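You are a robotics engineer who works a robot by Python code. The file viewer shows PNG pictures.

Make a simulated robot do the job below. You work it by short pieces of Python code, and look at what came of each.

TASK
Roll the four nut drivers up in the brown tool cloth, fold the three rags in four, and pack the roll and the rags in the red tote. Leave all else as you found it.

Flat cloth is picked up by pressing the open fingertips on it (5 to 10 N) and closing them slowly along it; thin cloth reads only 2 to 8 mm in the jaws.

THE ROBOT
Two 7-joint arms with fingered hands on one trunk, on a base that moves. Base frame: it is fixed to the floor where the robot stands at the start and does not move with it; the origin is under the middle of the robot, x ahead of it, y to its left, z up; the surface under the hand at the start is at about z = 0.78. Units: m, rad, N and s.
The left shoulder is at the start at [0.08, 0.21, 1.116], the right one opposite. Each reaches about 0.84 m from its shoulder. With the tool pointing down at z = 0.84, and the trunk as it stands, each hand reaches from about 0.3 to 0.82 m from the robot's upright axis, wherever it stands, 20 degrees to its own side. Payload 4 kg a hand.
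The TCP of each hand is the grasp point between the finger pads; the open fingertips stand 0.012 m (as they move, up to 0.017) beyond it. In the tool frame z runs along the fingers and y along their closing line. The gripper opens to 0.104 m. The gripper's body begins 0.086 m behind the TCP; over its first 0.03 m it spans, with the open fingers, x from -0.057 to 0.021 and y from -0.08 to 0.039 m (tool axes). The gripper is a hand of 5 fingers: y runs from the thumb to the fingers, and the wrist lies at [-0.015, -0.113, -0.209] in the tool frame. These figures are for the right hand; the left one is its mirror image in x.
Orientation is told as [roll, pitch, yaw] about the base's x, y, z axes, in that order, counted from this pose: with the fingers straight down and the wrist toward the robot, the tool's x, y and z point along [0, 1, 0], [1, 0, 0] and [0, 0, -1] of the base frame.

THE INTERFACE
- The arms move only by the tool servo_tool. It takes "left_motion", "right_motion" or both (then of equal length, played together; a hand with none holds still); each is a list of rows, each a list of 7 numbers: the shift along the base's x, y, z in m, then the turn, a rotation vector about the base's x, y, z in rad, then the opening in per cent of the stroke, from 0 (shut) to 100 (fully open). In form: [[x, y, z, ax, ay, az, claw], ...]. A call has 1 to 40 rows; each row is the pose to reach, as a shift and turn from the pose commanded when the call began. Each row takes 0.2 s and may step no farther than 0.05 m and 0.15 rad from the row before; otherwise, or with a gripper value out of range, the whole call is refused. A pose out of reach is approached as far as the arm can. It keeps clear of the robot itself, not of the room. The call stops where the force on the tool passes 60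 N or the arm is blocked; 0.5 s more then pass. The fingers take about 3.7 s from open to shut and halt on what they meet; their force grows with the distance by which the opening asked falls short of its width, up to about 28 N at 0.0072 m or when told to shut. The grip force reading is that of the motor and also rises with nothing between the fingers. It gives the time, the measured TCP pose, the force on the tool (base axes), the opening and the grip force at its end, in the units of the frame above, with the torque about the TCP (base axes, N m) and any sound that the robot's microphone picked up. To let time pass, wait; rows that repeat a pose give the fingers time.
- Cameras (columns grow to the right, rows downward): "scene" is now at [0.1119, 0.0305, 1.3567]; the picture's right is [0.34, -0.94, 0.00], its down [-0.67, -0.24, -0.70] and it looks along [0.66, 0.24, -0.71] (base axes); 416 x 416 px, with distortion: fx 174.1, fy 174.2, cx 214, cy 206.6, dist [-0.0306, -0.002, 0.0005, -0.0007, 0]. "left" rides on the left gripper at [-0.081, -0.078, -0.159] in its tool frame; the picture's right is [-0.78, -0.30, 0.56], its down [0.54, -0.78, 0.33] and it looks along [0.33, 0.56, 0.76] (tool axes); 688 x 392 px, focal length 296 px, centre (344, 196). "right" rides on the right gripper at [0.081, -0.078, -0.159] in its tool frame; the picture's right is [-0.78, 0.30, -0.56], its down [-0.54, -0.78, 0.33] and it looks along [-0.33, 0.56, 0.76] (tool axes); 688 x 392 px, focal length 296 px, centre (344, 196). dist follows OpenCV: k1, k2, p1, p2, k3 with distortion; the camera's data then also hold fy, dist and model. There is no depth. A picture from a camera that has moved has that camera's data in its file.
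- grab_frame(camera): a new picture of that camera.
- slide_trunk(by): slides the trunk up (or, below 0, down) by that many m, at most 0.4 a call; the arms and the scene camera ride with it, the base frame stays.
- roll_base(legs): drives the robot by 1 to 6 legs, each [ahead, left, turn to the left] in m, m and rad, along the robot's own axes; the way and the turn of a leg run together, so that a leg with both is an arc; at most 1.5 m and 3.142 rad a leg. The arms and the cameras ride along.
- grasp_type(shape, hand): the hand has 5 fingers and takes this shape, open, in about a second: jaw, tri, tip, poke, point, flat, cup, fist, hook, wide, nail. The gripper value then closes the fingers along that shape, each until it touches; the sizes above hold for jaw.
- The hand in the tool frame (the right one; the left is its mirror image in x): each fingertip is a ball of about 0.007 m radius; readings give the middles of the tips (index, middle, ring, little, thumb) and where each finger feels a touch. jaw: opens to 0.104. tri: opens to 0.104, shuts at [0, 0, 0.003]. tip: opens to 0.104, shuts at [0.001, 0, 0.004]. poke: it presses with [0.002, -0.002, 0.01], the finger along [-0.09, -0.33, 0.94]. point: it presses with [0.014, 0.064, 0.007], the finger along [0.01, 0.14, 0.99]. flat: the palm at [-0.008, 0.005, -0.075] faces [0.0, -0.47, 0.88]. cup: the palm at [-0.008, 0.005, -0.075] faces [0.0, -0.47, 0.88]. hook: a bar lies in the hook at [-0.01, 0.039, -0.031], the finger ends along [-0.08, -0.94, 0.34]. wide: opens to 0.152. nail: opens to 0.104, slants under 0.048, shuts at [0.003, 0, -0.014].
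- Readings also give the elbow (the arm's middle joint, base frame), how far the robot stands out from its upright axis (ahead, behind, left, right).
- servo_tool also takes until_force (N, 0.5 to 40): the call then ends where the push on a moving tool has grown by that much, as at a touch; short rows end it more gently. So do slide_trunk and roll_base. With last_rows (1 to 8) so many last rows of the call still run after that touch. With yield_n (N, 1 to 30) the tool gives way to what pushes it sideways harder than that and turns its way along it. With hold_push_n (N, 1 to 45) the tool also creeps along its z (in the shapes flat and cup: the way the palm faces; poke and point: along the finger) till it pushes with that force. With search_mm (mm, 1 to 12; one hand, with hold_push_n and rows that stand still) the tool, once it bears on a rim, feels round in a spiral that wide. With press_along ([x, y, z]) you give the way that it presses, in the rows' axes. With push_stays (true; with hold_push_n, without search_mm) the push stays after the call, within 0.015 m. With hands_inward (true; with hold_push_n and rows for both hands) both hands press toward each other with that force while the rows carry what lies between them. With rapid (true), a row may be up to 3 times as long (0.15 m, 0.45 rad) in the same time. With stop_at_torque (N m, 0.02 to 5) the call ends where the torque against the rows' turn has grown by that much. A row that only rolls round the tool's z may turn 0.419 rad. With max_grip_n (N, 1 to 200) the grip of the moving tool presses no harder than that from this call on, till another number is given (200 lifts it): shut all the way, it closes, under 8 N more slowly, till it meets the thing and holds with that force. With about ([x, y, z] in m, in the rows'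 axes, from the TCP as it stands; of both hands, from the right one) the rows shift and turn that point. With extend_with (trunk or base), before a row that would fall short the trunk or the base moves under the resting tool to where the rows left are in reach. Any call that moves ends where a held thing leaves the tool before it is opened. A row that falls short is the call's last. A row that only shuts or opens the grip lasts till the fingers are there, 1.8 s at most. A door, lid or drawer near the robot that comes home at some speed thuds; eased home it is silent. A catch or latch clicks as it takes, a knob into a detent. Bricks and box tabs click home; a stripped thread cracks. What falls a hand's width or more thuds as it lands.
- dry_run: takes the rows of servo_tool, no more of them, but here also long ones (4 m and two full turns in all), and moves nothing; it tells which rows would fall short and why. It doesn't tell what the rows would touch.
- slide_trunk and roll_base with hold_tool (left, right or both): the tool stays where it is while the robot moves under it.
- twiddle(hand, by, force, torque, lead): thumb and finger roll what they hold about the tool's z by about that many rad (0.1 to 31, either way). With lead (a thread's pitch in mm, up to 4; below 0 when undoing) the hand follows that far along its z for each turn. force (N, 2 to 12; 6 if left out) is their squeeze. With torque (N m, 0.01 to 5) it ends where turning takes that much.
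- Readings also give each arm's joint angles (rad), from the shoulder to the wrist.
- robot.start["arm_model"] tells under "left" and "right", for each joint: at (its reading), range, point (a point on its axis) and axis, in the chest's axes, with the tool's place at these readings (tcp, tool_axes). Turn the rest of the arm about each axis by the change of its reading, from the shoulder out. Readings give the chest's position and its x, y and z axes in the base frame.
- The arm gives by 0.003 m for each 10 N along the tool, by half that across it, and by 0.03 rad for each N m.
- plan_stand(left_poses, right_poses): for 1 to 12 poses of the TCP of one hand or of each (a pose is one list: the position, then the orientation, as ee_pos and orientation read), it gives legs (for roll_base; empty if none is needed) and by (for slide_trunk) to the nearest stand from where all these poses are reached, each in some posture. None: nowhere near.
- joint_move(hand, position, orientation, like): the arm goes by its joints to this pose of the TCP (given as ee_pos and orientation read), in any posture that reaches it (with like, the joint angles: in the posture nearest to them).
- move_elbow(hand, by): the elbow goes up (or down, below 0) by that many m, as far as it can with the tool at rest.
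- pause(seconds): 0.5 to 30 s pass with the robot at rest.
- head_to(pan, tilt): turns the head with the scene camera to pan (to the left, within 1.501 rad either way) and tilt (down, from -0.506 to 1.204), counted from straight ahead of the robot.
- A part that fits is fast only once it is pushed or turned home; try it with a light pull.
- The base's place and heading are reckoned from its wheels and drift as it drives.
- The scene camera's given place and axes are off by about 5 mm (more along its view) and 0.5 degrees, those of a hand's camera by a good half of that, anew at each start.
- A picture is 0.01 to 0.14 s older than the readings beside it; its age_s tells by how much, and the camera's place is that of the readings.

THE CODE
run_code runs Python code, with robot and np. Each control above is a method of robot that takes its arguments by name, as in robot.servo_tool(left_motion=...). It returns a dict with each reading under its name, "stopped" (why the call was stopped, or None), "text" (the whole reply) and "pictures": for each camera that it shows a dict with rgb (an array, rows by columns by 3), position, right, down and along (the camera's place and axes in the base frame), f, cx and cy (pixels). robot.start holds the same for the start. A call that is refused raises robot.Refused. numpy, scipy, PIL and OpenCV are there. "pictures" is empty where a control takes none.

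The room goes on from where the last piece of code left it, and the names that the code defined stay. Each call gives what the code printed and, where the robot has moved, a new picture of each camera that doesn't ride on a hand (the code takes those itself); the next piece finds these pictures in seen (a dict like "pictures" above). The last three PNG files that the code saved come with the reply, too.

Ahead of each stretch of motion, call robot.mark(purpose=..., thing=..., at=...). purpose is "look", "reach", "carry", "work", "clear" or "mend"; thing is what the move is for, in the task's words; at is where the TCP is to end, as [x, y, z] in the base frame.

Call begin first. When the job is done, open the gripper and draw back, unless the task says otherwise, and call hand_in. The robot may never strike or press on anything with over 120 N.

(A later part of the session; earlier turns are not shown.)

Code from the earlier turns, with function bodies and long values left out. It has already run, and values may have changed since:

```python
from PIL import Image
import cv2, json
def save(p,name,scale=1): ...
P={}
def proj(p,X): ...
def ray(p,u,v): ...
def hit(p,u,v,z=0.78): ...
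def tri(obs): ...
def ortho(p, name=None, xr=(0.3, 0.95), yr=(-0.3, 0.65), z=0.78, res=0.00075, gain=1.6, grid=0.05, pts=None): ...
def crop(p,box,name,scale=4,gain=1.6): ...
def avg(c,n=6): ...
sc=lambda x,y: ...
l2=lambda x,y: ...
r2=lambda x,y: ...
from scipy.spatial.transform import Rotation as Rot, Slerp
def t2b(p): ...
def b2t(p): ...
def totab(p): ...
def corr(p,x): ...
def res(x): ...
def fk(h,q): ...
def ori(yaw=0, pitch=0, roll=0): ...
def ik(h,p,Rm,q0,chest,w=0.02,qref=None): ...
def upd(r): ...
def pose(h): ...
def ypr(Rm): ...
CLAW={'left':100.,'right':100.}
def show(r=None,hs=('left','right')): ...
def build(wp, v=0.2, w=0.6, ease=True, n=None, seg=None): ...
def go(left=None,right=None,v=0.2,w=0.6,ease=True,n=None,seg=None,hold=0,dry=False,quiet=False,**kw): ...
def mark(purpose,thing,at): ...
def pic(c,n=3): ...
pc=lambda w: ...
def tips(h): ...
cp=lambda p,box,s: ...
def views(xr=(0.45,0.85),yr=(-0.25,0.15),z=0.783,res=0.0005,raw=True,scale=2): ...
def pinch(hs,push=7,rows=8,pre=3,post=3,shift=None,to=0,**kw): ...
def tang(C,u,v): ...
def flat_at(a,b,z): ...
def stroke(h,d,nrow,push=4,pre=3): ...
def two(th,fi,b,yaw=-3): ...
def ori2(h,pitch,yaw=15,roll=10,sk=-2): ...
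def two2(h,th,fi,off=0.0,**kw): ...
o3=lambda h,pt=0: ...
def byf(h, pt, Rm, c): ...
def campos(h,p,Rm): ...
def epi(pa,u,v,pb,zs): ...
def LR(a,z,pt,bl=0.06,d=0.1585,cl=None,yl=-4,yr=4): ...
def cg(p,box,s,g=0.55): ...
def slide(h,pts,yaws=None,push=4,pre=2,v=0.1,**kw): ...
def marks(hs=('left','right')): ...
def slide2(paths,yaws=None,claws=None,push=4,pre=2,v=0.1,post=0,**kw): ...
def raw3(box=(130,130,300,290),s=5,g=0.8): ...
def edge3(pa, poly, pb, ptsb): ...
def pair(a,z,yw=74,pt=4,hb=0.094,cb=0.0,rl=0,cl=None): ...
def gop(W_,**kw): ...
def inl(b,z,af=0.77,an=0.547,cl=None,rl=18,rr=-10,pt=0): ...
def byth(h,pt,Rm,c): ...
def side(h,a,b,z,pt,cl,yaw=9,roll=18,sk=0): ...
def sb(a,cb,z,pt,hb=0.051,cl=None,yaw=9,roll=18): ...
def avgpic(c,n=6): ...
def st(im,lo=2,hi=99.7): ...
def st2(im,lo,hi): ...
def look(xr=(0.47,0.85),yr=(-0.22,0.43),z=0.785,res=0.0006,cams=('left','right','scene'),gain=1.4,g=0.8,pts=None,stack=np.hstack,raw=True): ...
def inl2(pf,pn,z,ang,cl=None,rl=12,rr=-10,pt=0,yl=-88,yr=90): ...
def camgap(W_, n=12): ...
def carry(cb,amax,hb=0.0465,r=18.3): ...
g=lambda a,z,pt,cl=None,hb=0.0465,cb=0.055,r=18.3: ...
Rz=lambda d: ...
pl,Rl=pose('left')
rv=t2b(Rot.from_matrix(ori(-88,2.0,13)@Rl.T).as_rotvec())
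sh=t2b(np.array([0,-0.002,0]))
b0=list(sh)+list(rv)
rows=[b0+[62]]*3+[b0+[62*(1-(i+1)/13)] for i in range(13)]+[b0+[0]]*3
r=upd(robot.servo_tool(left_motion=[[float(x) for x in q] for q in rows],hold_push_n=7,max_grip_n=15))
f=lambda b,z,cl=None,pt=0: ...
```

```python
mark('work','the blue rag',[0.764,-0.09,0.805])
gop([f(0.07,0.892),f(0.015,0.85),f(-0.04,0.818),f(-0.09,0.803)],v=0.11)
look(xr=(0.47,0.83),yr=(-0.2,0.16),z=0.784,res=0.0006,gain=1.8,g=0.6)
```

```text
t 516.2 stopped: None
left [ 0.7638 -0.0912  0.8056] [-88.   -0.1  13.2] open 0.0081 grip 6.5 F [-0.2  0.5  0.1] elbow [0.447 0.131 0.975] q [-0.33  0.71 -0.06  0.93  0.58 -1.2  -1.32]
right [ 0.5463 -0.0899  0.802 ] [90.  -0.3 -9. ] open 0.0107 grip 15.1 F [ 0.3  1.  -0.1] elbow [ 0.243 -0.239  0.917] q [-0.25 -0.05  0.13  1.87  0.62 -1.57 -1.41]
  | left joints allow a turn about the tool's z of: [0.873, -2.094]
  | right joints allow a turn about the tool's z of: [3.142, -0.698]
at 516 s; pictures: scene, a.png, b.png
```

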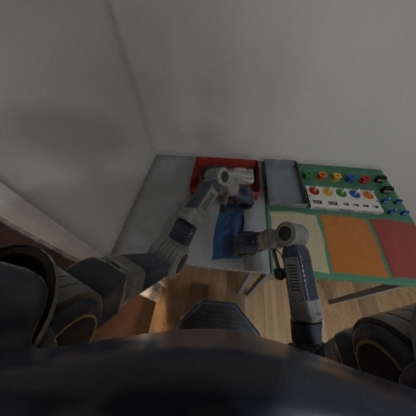

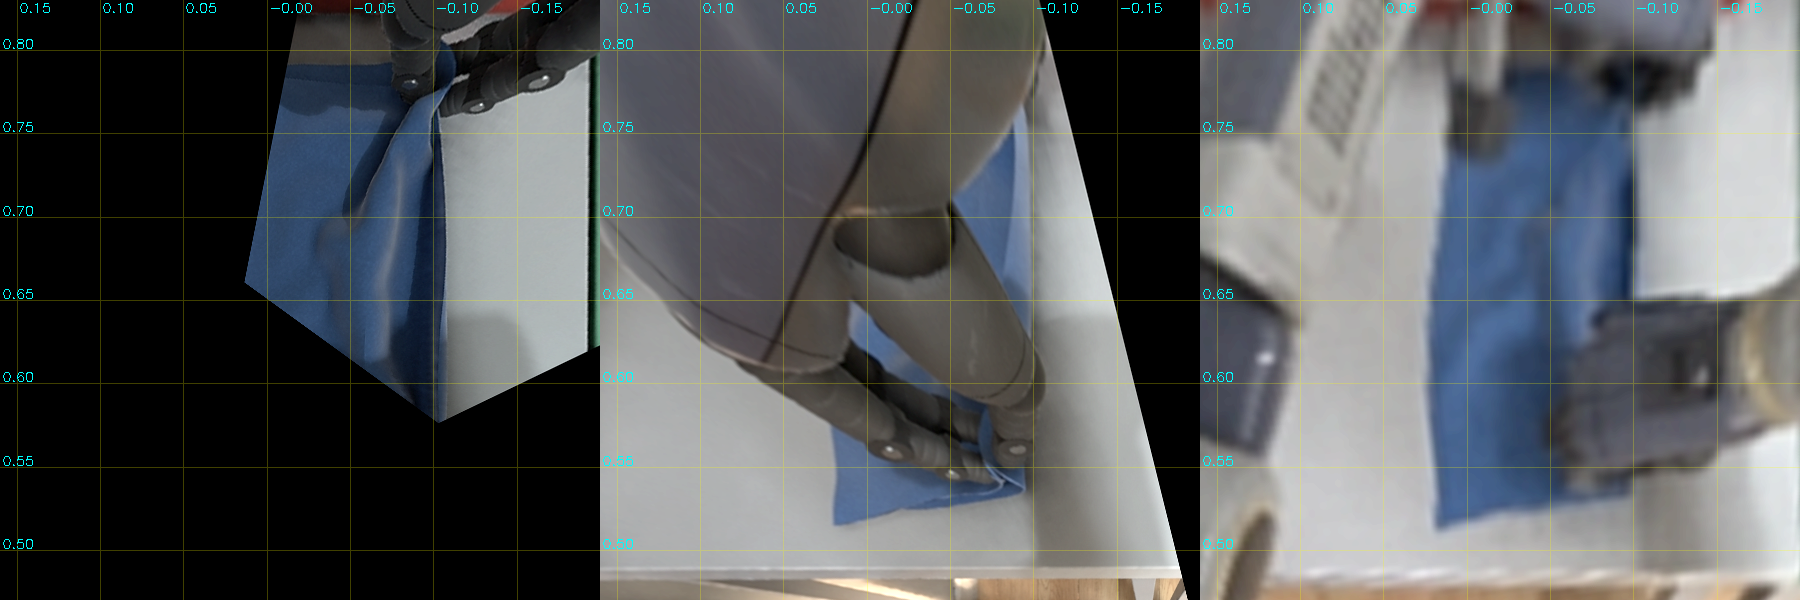

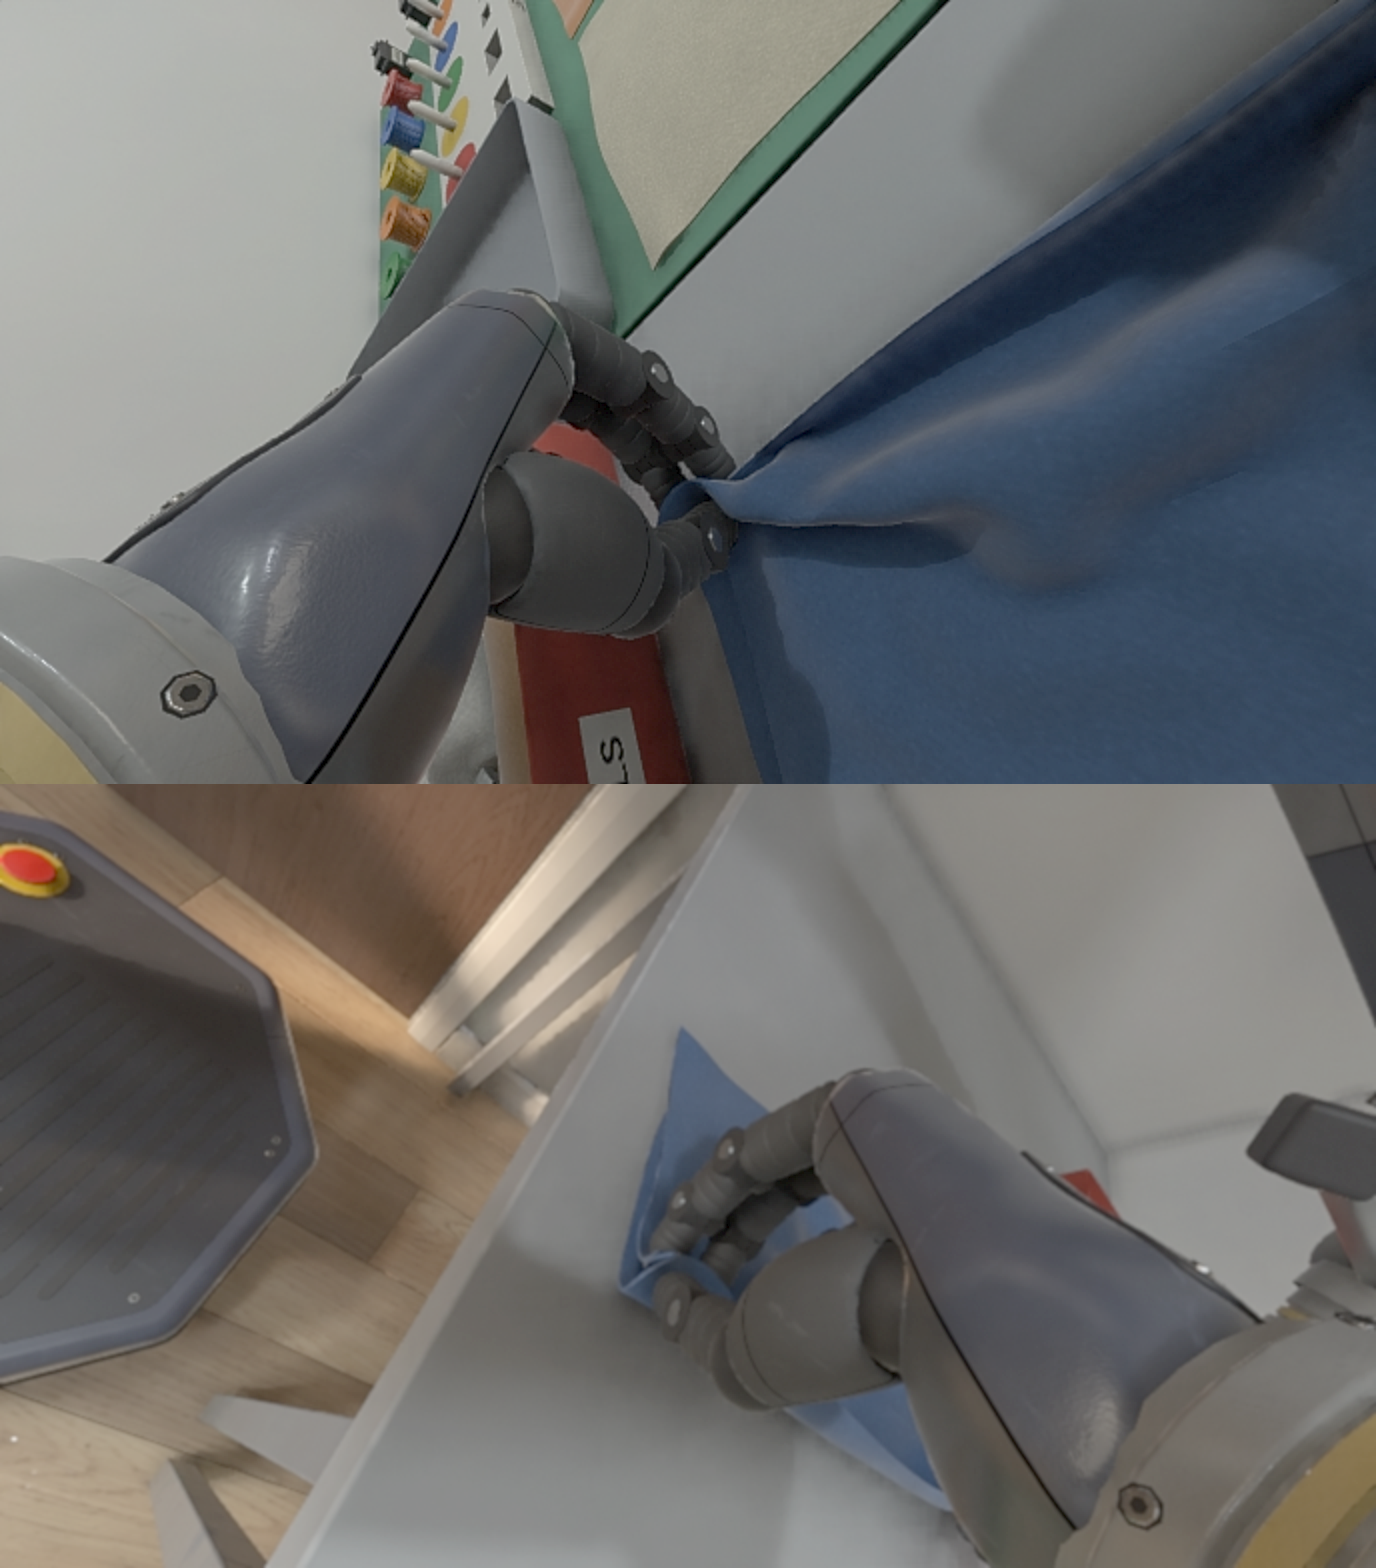

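```python
mark('clear','the blue rag',[0.74,-0.04,0.89])
gop([f(-0.103,0.800,22),f(-0.14,0.799,24),f(-0.15,0.825,28)],seg=[1.0,0.7,0.4])
gop([((np.array([0.73,-0.035,0.89]),ori(-50,1,-2),48),(np.array([0.58,-0.15,0.885]),ori(56,1,2),48))],v=0.15,w=0.7)
look(xr=(0.47,0.83),yr=(-0.2,0.16),z=0.785,res=0.0006,gain=1.8,g=0.6)
```

```text
t 519.7 stopped: None
left [ 0.7639 -0.1489  0.8283] [-88.   -0.1  13.2] open 0.0296 grip 0.0 F [-0.5 -1.4 -2.2] elbow [0.463 0.105 0.994] q [-0.43  0.81 -0.09  0.84  0.55 -1.16 -1.21]
right [ 0.546  -0.1498  0.8254] [90.   0.2 -8.9] open 0.0275 grip 0.1 F [ 1.3  1.7 -0.9] elbow [ 0.252 -0.231  0.917] q [-0.13 -0.02  0.25  1.93  0.69 -1.78 -1.55]
  | left joints allow a turn about the tool's z of: [0.524, -2.443]
  | right joints allow a turn about the tool's z of: [1.92, -0.349]
t 521.6 stopped: None
left [ 0.7304 -0.035   0.8903] [-49.7   1.1  -2.1] open 0.0493 grip 0.0 F [-0.2 -1.1 -1.3] elbow [0.413 0.136 0.954] q [-0.35  0.57  0.08  1.43  0.34 -1.45 -0.53]
right [ 0.58   -0.15    0.8849] [56.   1.1  1.8] open 0.0478 grip 0.0 F [ 1.4  0.4 -0.3] elbow [ 0.288 -0.227  0.916] q [-0.13  0.1   0.26  2.03  0.58 -1.77 -0.86]
  | left joints allow a turn about the tool's z of: [1.745, -2.793]
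  | right joints allow a turn about the tool's z of: [1.92, -3.316]
at 522 s; pictures: scene, a.png, b.png
```

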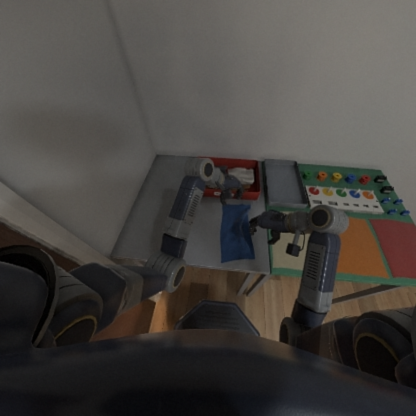

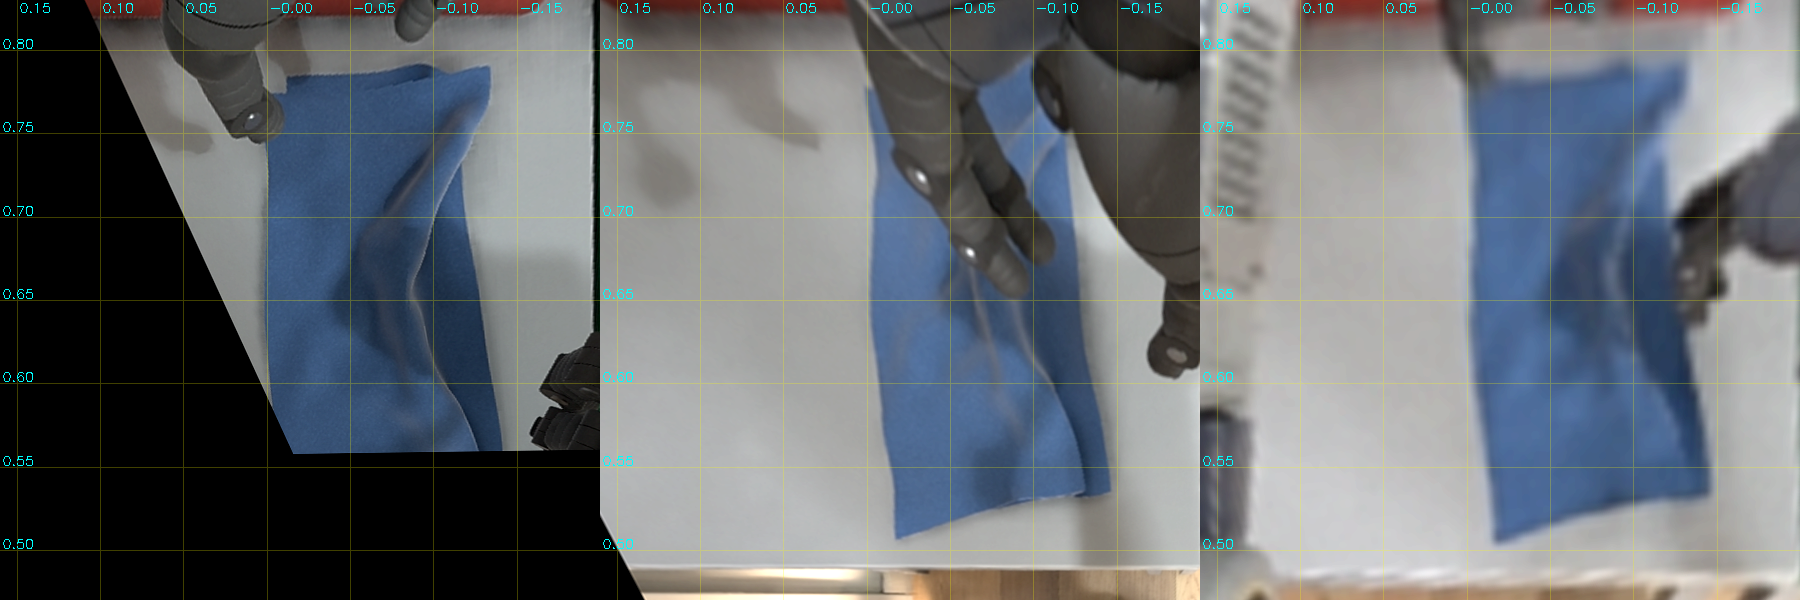

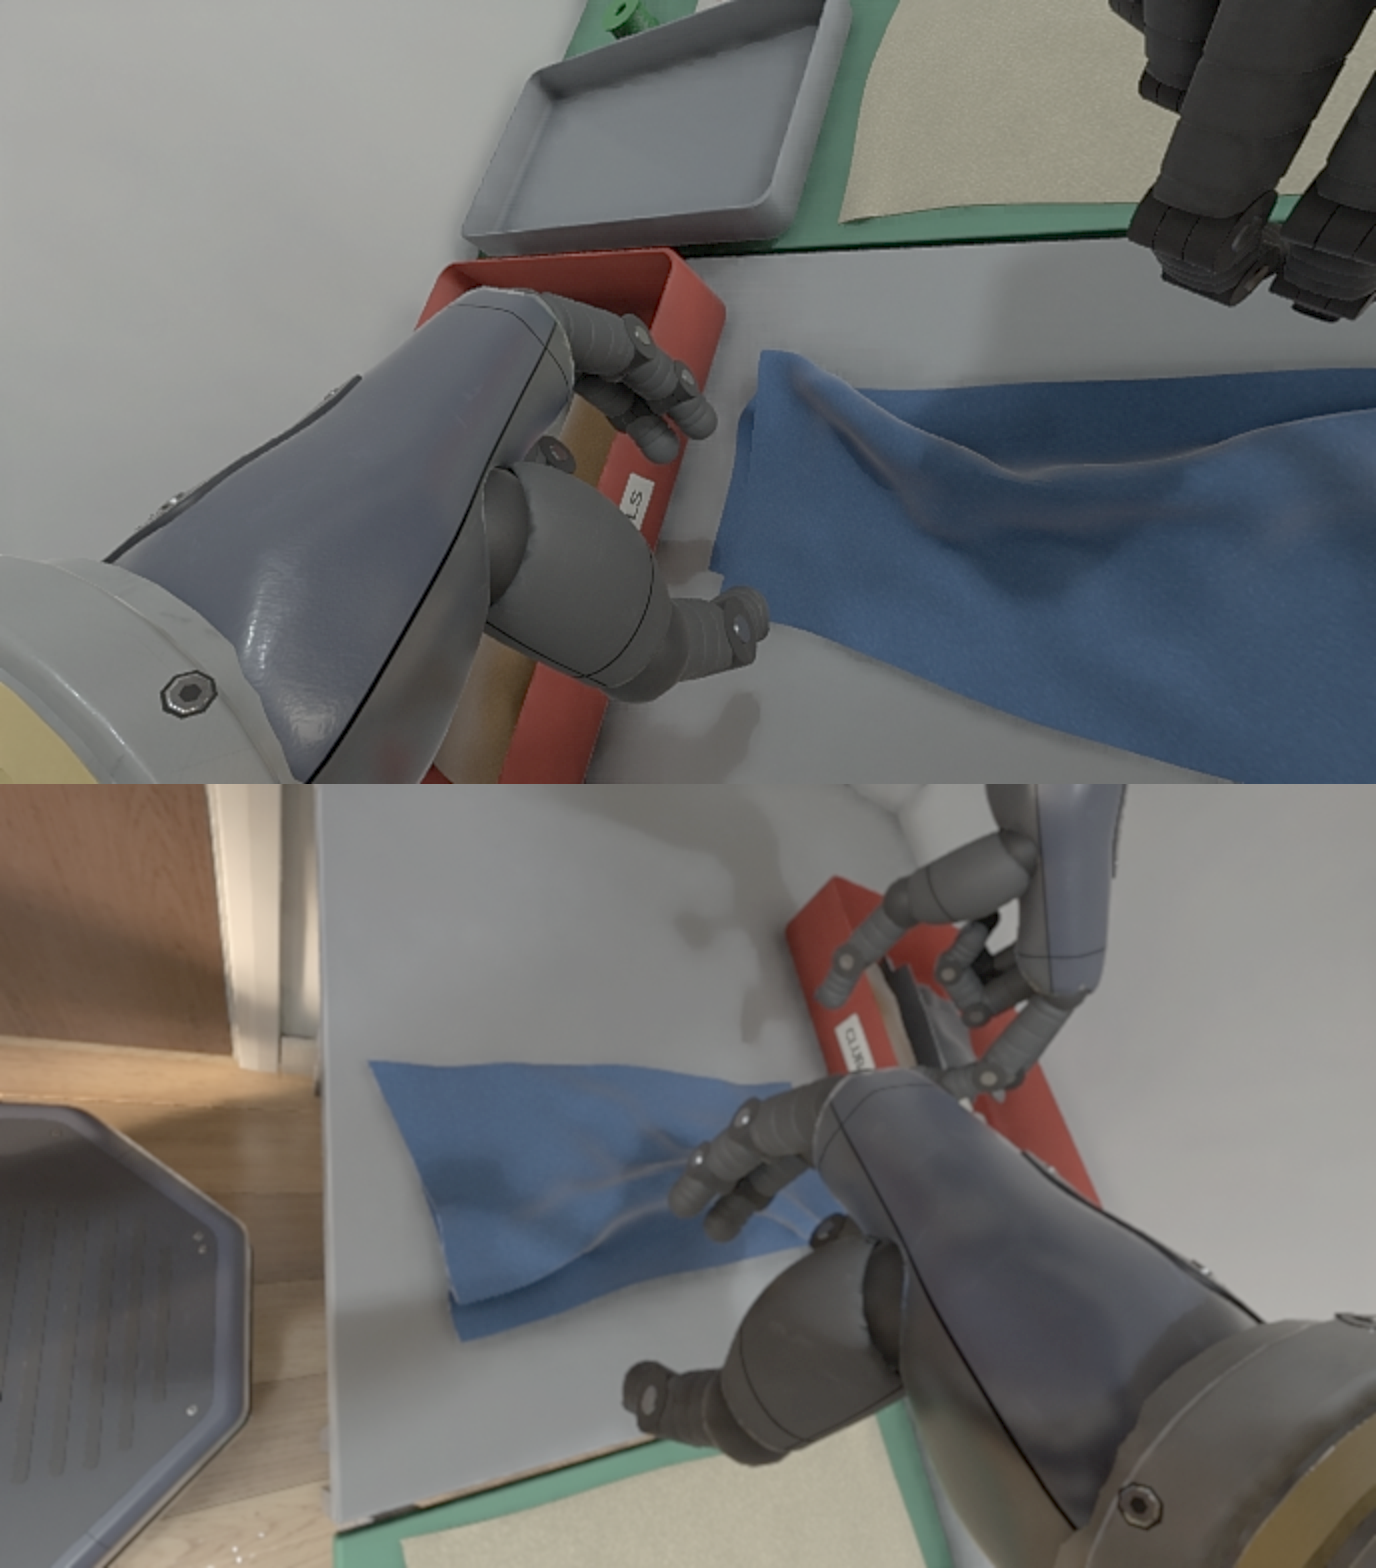

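```python
def sb2(pl,pr,z,pt,cl=None,yl=4,yr=12,rl=21,rr=21):
    return (np.array([pl[0],pl[1],z]),ori2('left',pt,yaw=yl,roll=rl,sk=0),cl),(np.array([pr[0],pr[1],z]),ori2('right',pt,yaw=yr,roll=rr,sk=0),cl)
W2=[sb2((0.655,-0.01),(0.66,-0.135),0.872,2.5,58,yl=10,yr=16,rl=19,rr=19),sb2((0.652,-0.032),(0.662,-0.115),0.84,3,60,yl=6,yr=11,rl=21.5,rr=21.5)]
print(camgap(W2))
mark('reach','the blue rag',[0.652,-0.034,0.797])
gop(W2,v=0.15,w=0.7)
for c in('left','right','scene'): pic(c,10)
def hp(im,s=25,k=5):
    g_=im.astype(np.float32);b=cv2.GaussianBlur(g_,(0,0),s);return np.clip(b+(cv2.GaussianBlur(g_,(0,0),1.5)-b)*k,0,255).astype(np.uint8)
O=[ortho(P[c],None,(0.49,0.81),(-0.17,0.03),z=0.787,res=0.0004,gain=1.8,grid=0) for c in('left','right')]
Image.fromarray(np.hstack([ortho(P[c],None,(0.49,0.81),(-0.17,0.03),z=0.787,res=0.0004,gain=1.8) for c in('left','right')]+[hp(o,k=3) for o in O])[:,:2000]).save('a.png')
Image.fromarray(np.vstack([cg(P[c],(0,0,688,392),2,0.6) for c in('left','right')])).save('b.png')
```

```text
[0.199 0.174 0.154 0.139 0.128 0.12  0.115 0.11  0.087 0.073]
t 524.2 stopped: None
left [ 0.6517 -0.0321  0.839 ] [ -6.3   2.8 -21.4] open 0.0609 grip 0.0 F [-0.1 -0.5  1.6] elbow [0.28  0.183 0.916] q [-0.53  0.08  0.12  1.78  0.09 -1.1   0.41]
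right [ 0.6616 -0.1143  0.8394] [10.9  2.7 20.9] open 0.0623 grip 0.2 F [ 1.5 -0.3  0.3] elbow [ 0.276 -0.228  0.916] q [-0.26  0.06  0.24  1.81  0.41 -1.23 -0.07]
  | left joints allow a turn about the tool's z of: [3.491, -3.316]
  | right joints allow a turn about the tool's z of: [3.665, -3.316]
at 524 s; pictures: scene, a.png, b.png
```

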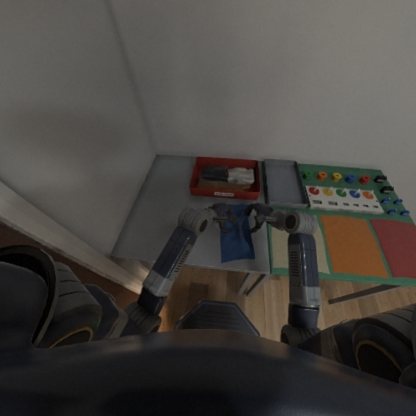

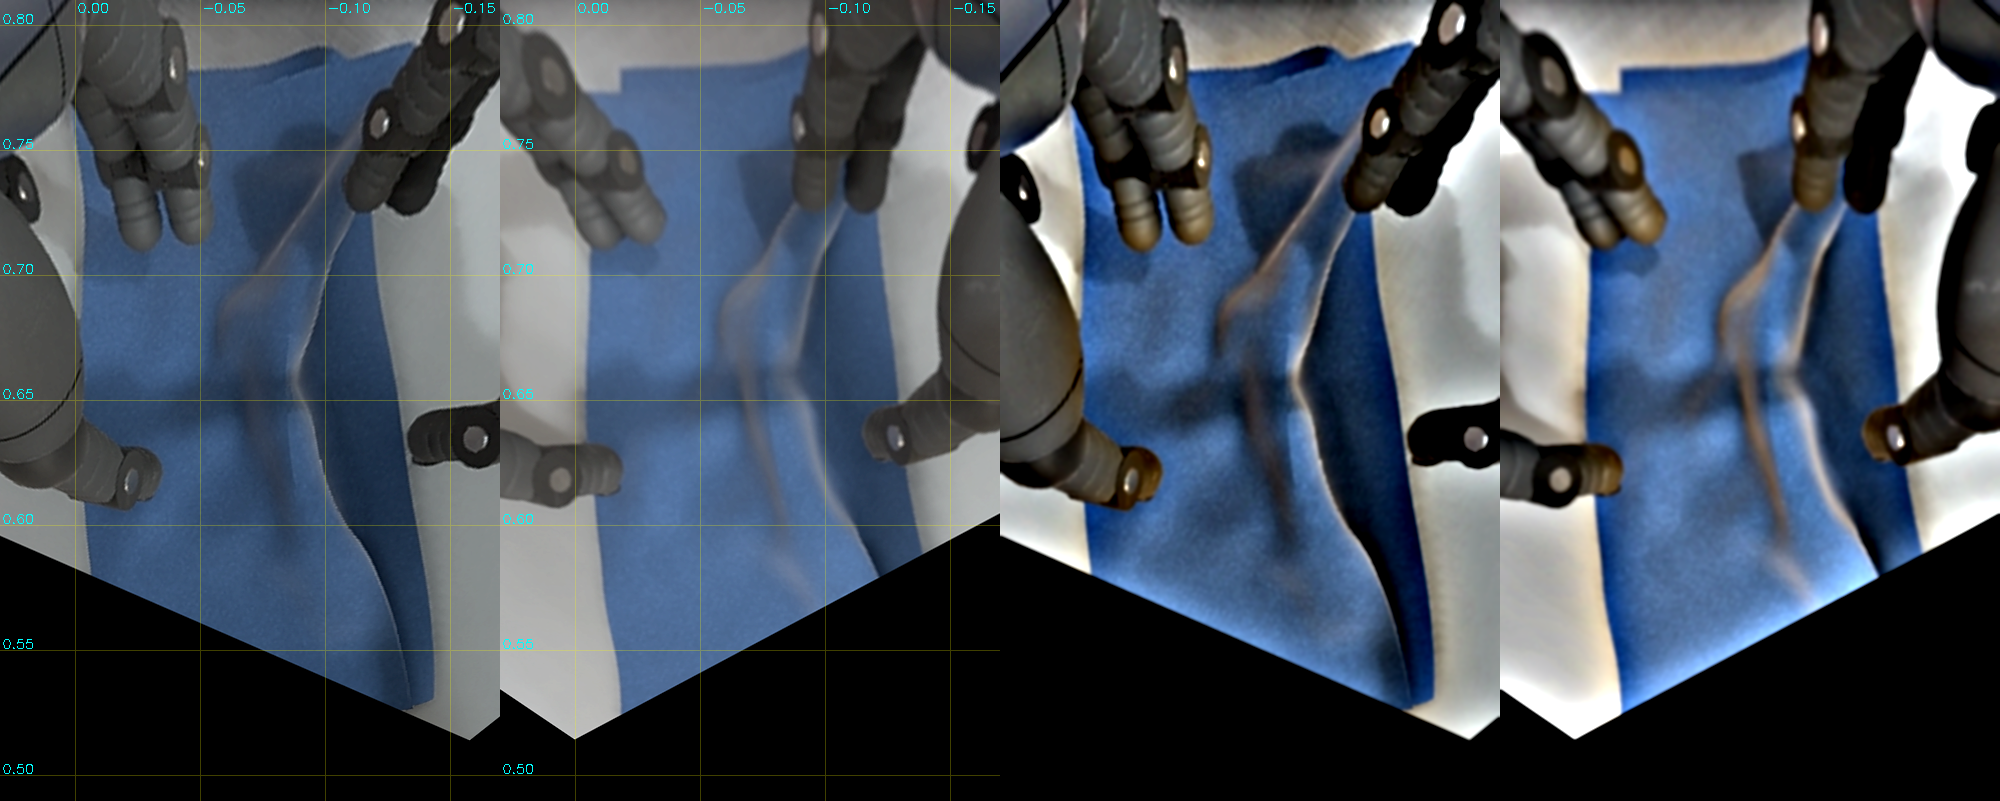

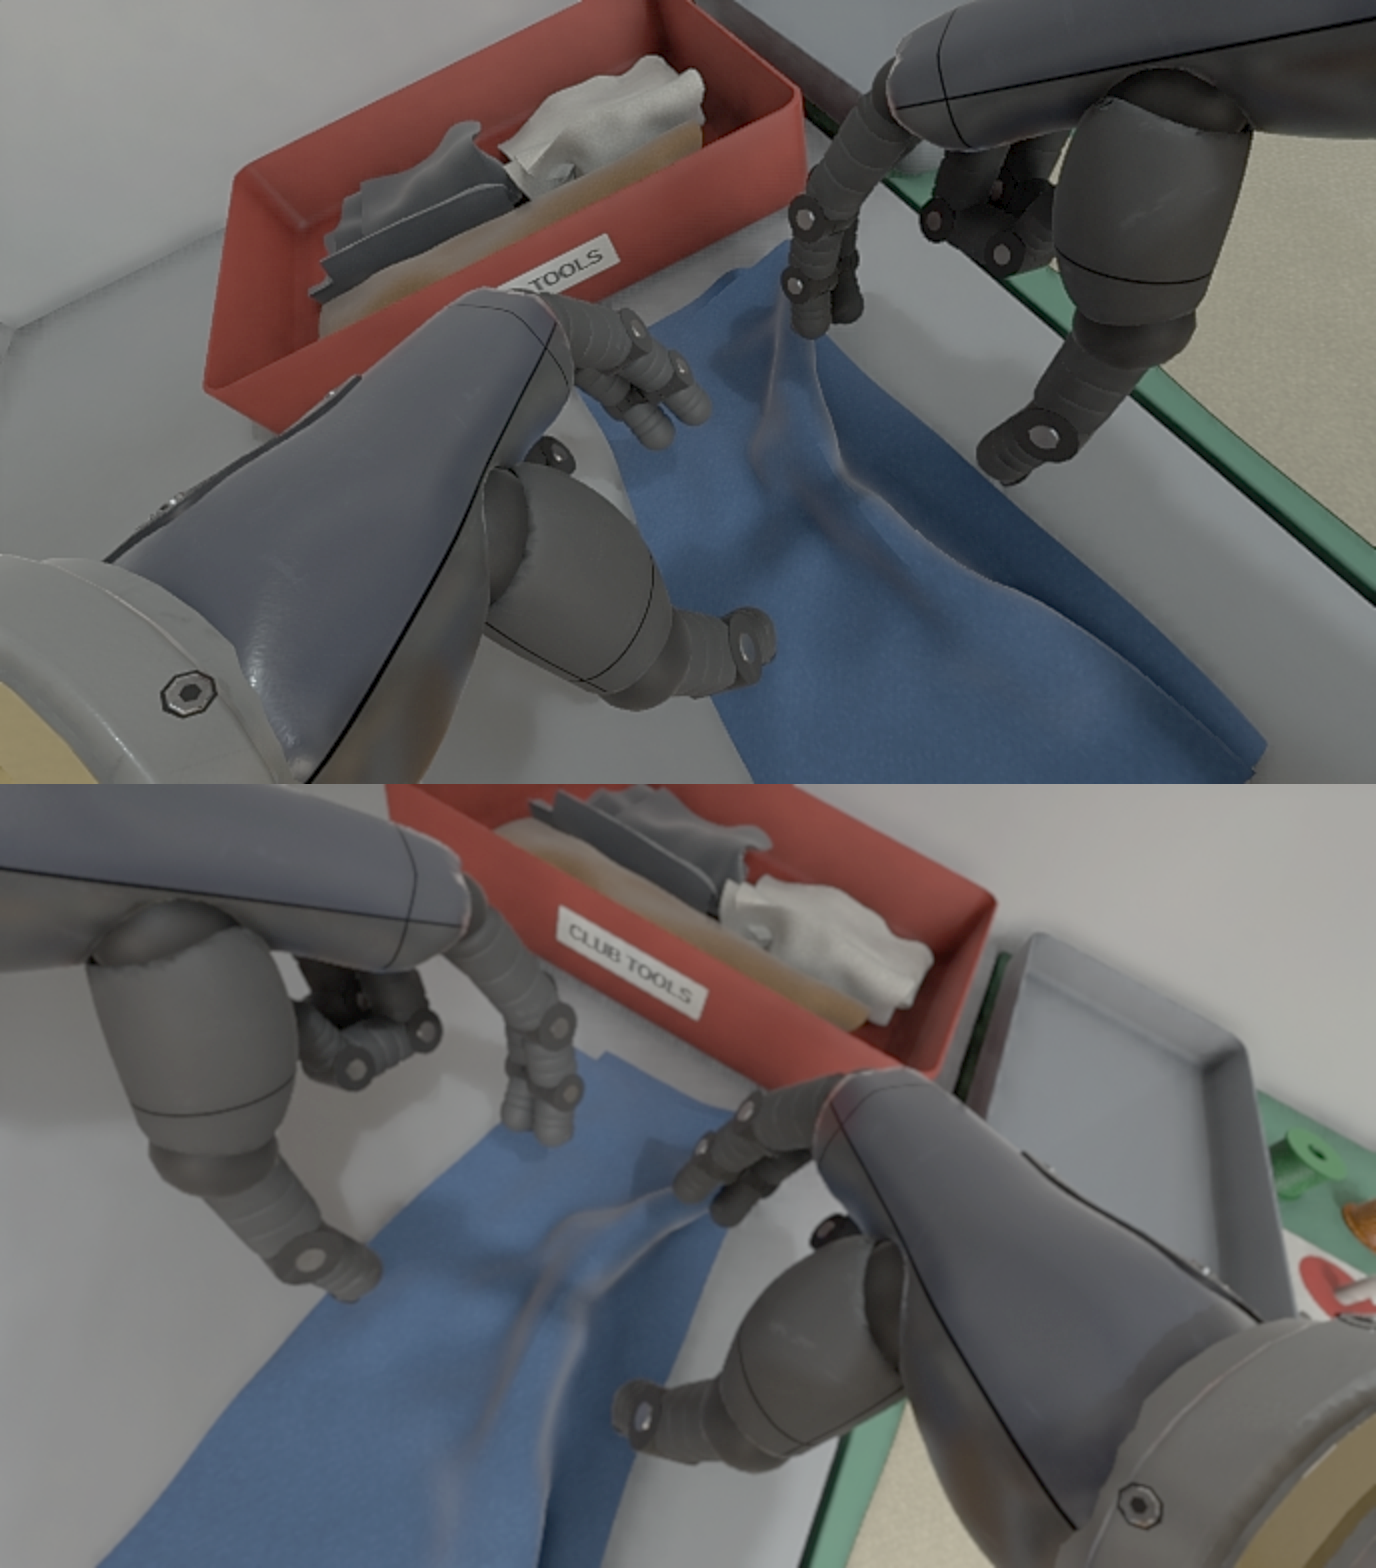

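```python
W3=[sb2((0.652,-0.029),(0.662,-0.113),0.798,2.6,60,yl=6,yr=10,rl=20.5,rr=20.5)]
print(camgap(W3))
gop(W3,v=0.07)
print(tips('left').round(4),tips('right').round(4))
```

```text
[0.071 0.068 0.066]
t 525.5 stopped: None
left [ 0.6522 -0.0289  0.7982] [ -6.    2.6 -20. ] open 0.0609 grip 0.1 F [-1.1 -0.2  0.6] elbow [0.271 0.188 0.916] q [-0.53  0.05  0.11  1.69  0.07 -0.98  0.4 ]
right [ 0.6622 -0.1135  0.7984] [10.   2.5 20. ] open 0.0623 grip 0.0 F [0.8 1.5 2.1] elbow [ 0.263 -0.232  0.916] q [-0.27  0.02  0.22  1.72  0.4  -1.08 -0.09]
  | left joints allow a turn about the tool's z of: [3.316, -3.142]
  | right joints allow a turn about the tool's z of: [3.491, -3.142]
[[ 0.6894 -0.043   0.7988]
 [ 0.6907 -0.0257  0.7926]
 [ 0.6478  0.0143  0.8424]
 [ 0.6472  0.0278  0.844 ]
 [ 0.6131 -0.0253  0.7933]] [[ 0.6981 -0.0974  0.8   ]
 [ 0.7005 -0.1127  0.7933]
 [ 0.6604 -0.157   0.8418]
 [ 0.6612 -0.1693  0.8425]
 [ 0.6244 -0.1192  0.7944]]
at 526 s; pictures: scene
```

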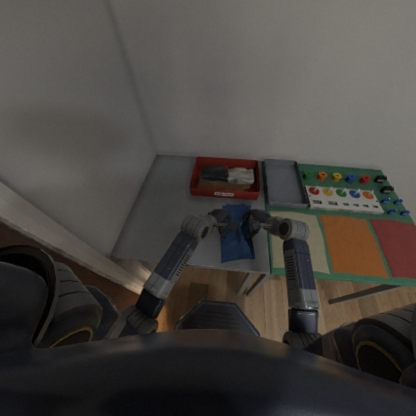

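```python
mark('work','the blue rag',[0.652,-0.03,0.795])
pinch(['left','right'],push=7,rows=13,pre=2,post=3,max_grip_n=15)
for c in('left','right'): pic(c)
Image.fromarray(np.vstack([cg(P[c],(0,0,688,392),2,0.6) for c in('left','right')])).save('b.png')
```

```text
t 534.3 stopped: None
left [ 0.6533 -0.0324  0.7947] [ -6.    3.2 -20.1] open 0.011 grip 14.8 F [ 1.3 -1.1  8. ] elbow [0.271 0.188 0.916] q [-0.54  0.05  0.1   1.67  0.06 -0.94  0.41]
right [ 0.6637 -0.1093  0.7932] [ 9.9  3.1 20. ] open 0.0119 grip 14.5 F [1.9 1.1 8.1] elbow [ 0.262 -0.233  0.916] q [-0.28  0.02  0.22  1.7   0.4  -1.04 -0.09]
  | left_mean force: [0.01, -0.16, 6.98]
  | right_mean force: [1.06, 0.9, 6.7]
  | left joints allow a turn about the tool's z of: [3.316, -3.142]
  | right joints allow a turn about the tool's z of: [3.491, -3.142]
at 534 s; pictures: scene, b.png
```

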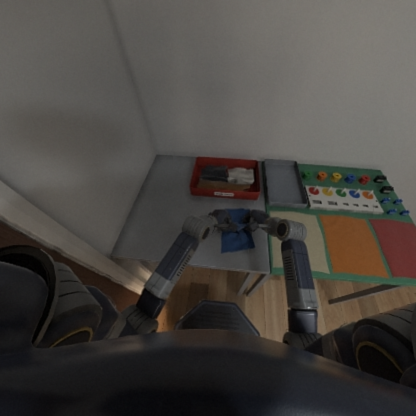

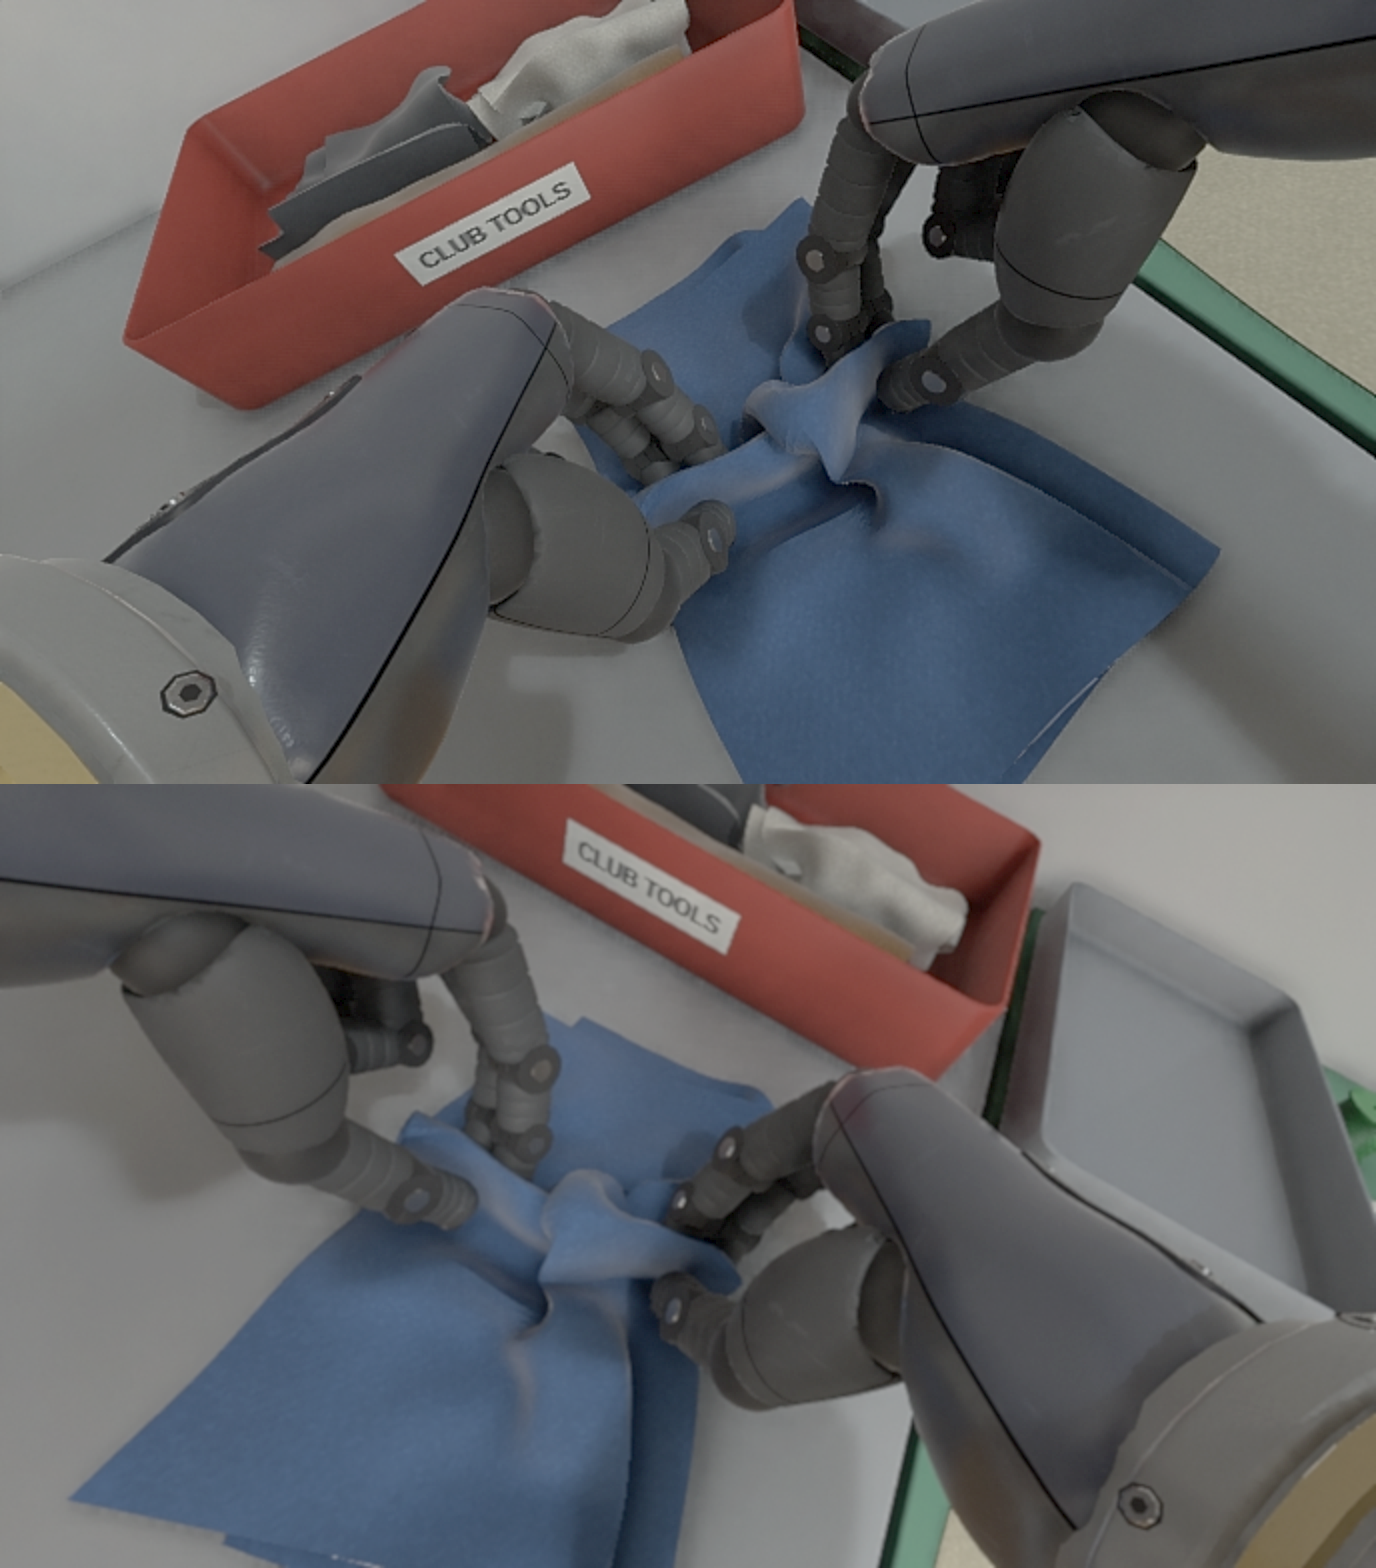

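```python
mark('work','the blue rag',[0.67,-0.02,0.93])
gop([sb2((0.655,-0.03),(0.662,-0.112),0.84,3,None,yl=7,yr=10,rl=20,rr=20),sb(0.665,-0.066,0.925,5,0.0435,roll=20)],v=0.09)
for c in('left','right'): pic(c)
Image.fromarray(np.vstack([cg(P[c],(0,0,688,392),2,0.6) for c in('left','right')])).save('b.png')
pic('scene',5);Image.fromarray(cg(P['scene'],(170,150,300,280),7,0.6)).save('a.png')
```

```text
t 536.7 stopped: None
left [ 0.6631 -0.0229  0.9206] [ -8.9   4.4 -19.2] open 0.0101 grip 14.9 F [-0.3 -6.4  0.2] elbow [0.323 0.16  0.921] q [-0.48  0.25  0.12  1.92  0.1  -1.38  0.32]
right [ 0.663  -0.1078  0.9205] [ 9.3  4.5 19.6] open 0.0078 grip 14.5 F [ 1.2  5.4 -1.5] elbow [ 0.312 -0.22   0.918] q [-0.26  0.19  0.21  1.99  0.31 -1.45  0.07]
  | left joints allow a turn about the tool's z of: [3.665, -3.316]
  | right joints allow a turn about the tool's z of: [3.665, -3.491]
at 538 s; pictures: scene, b.png, a.png
```

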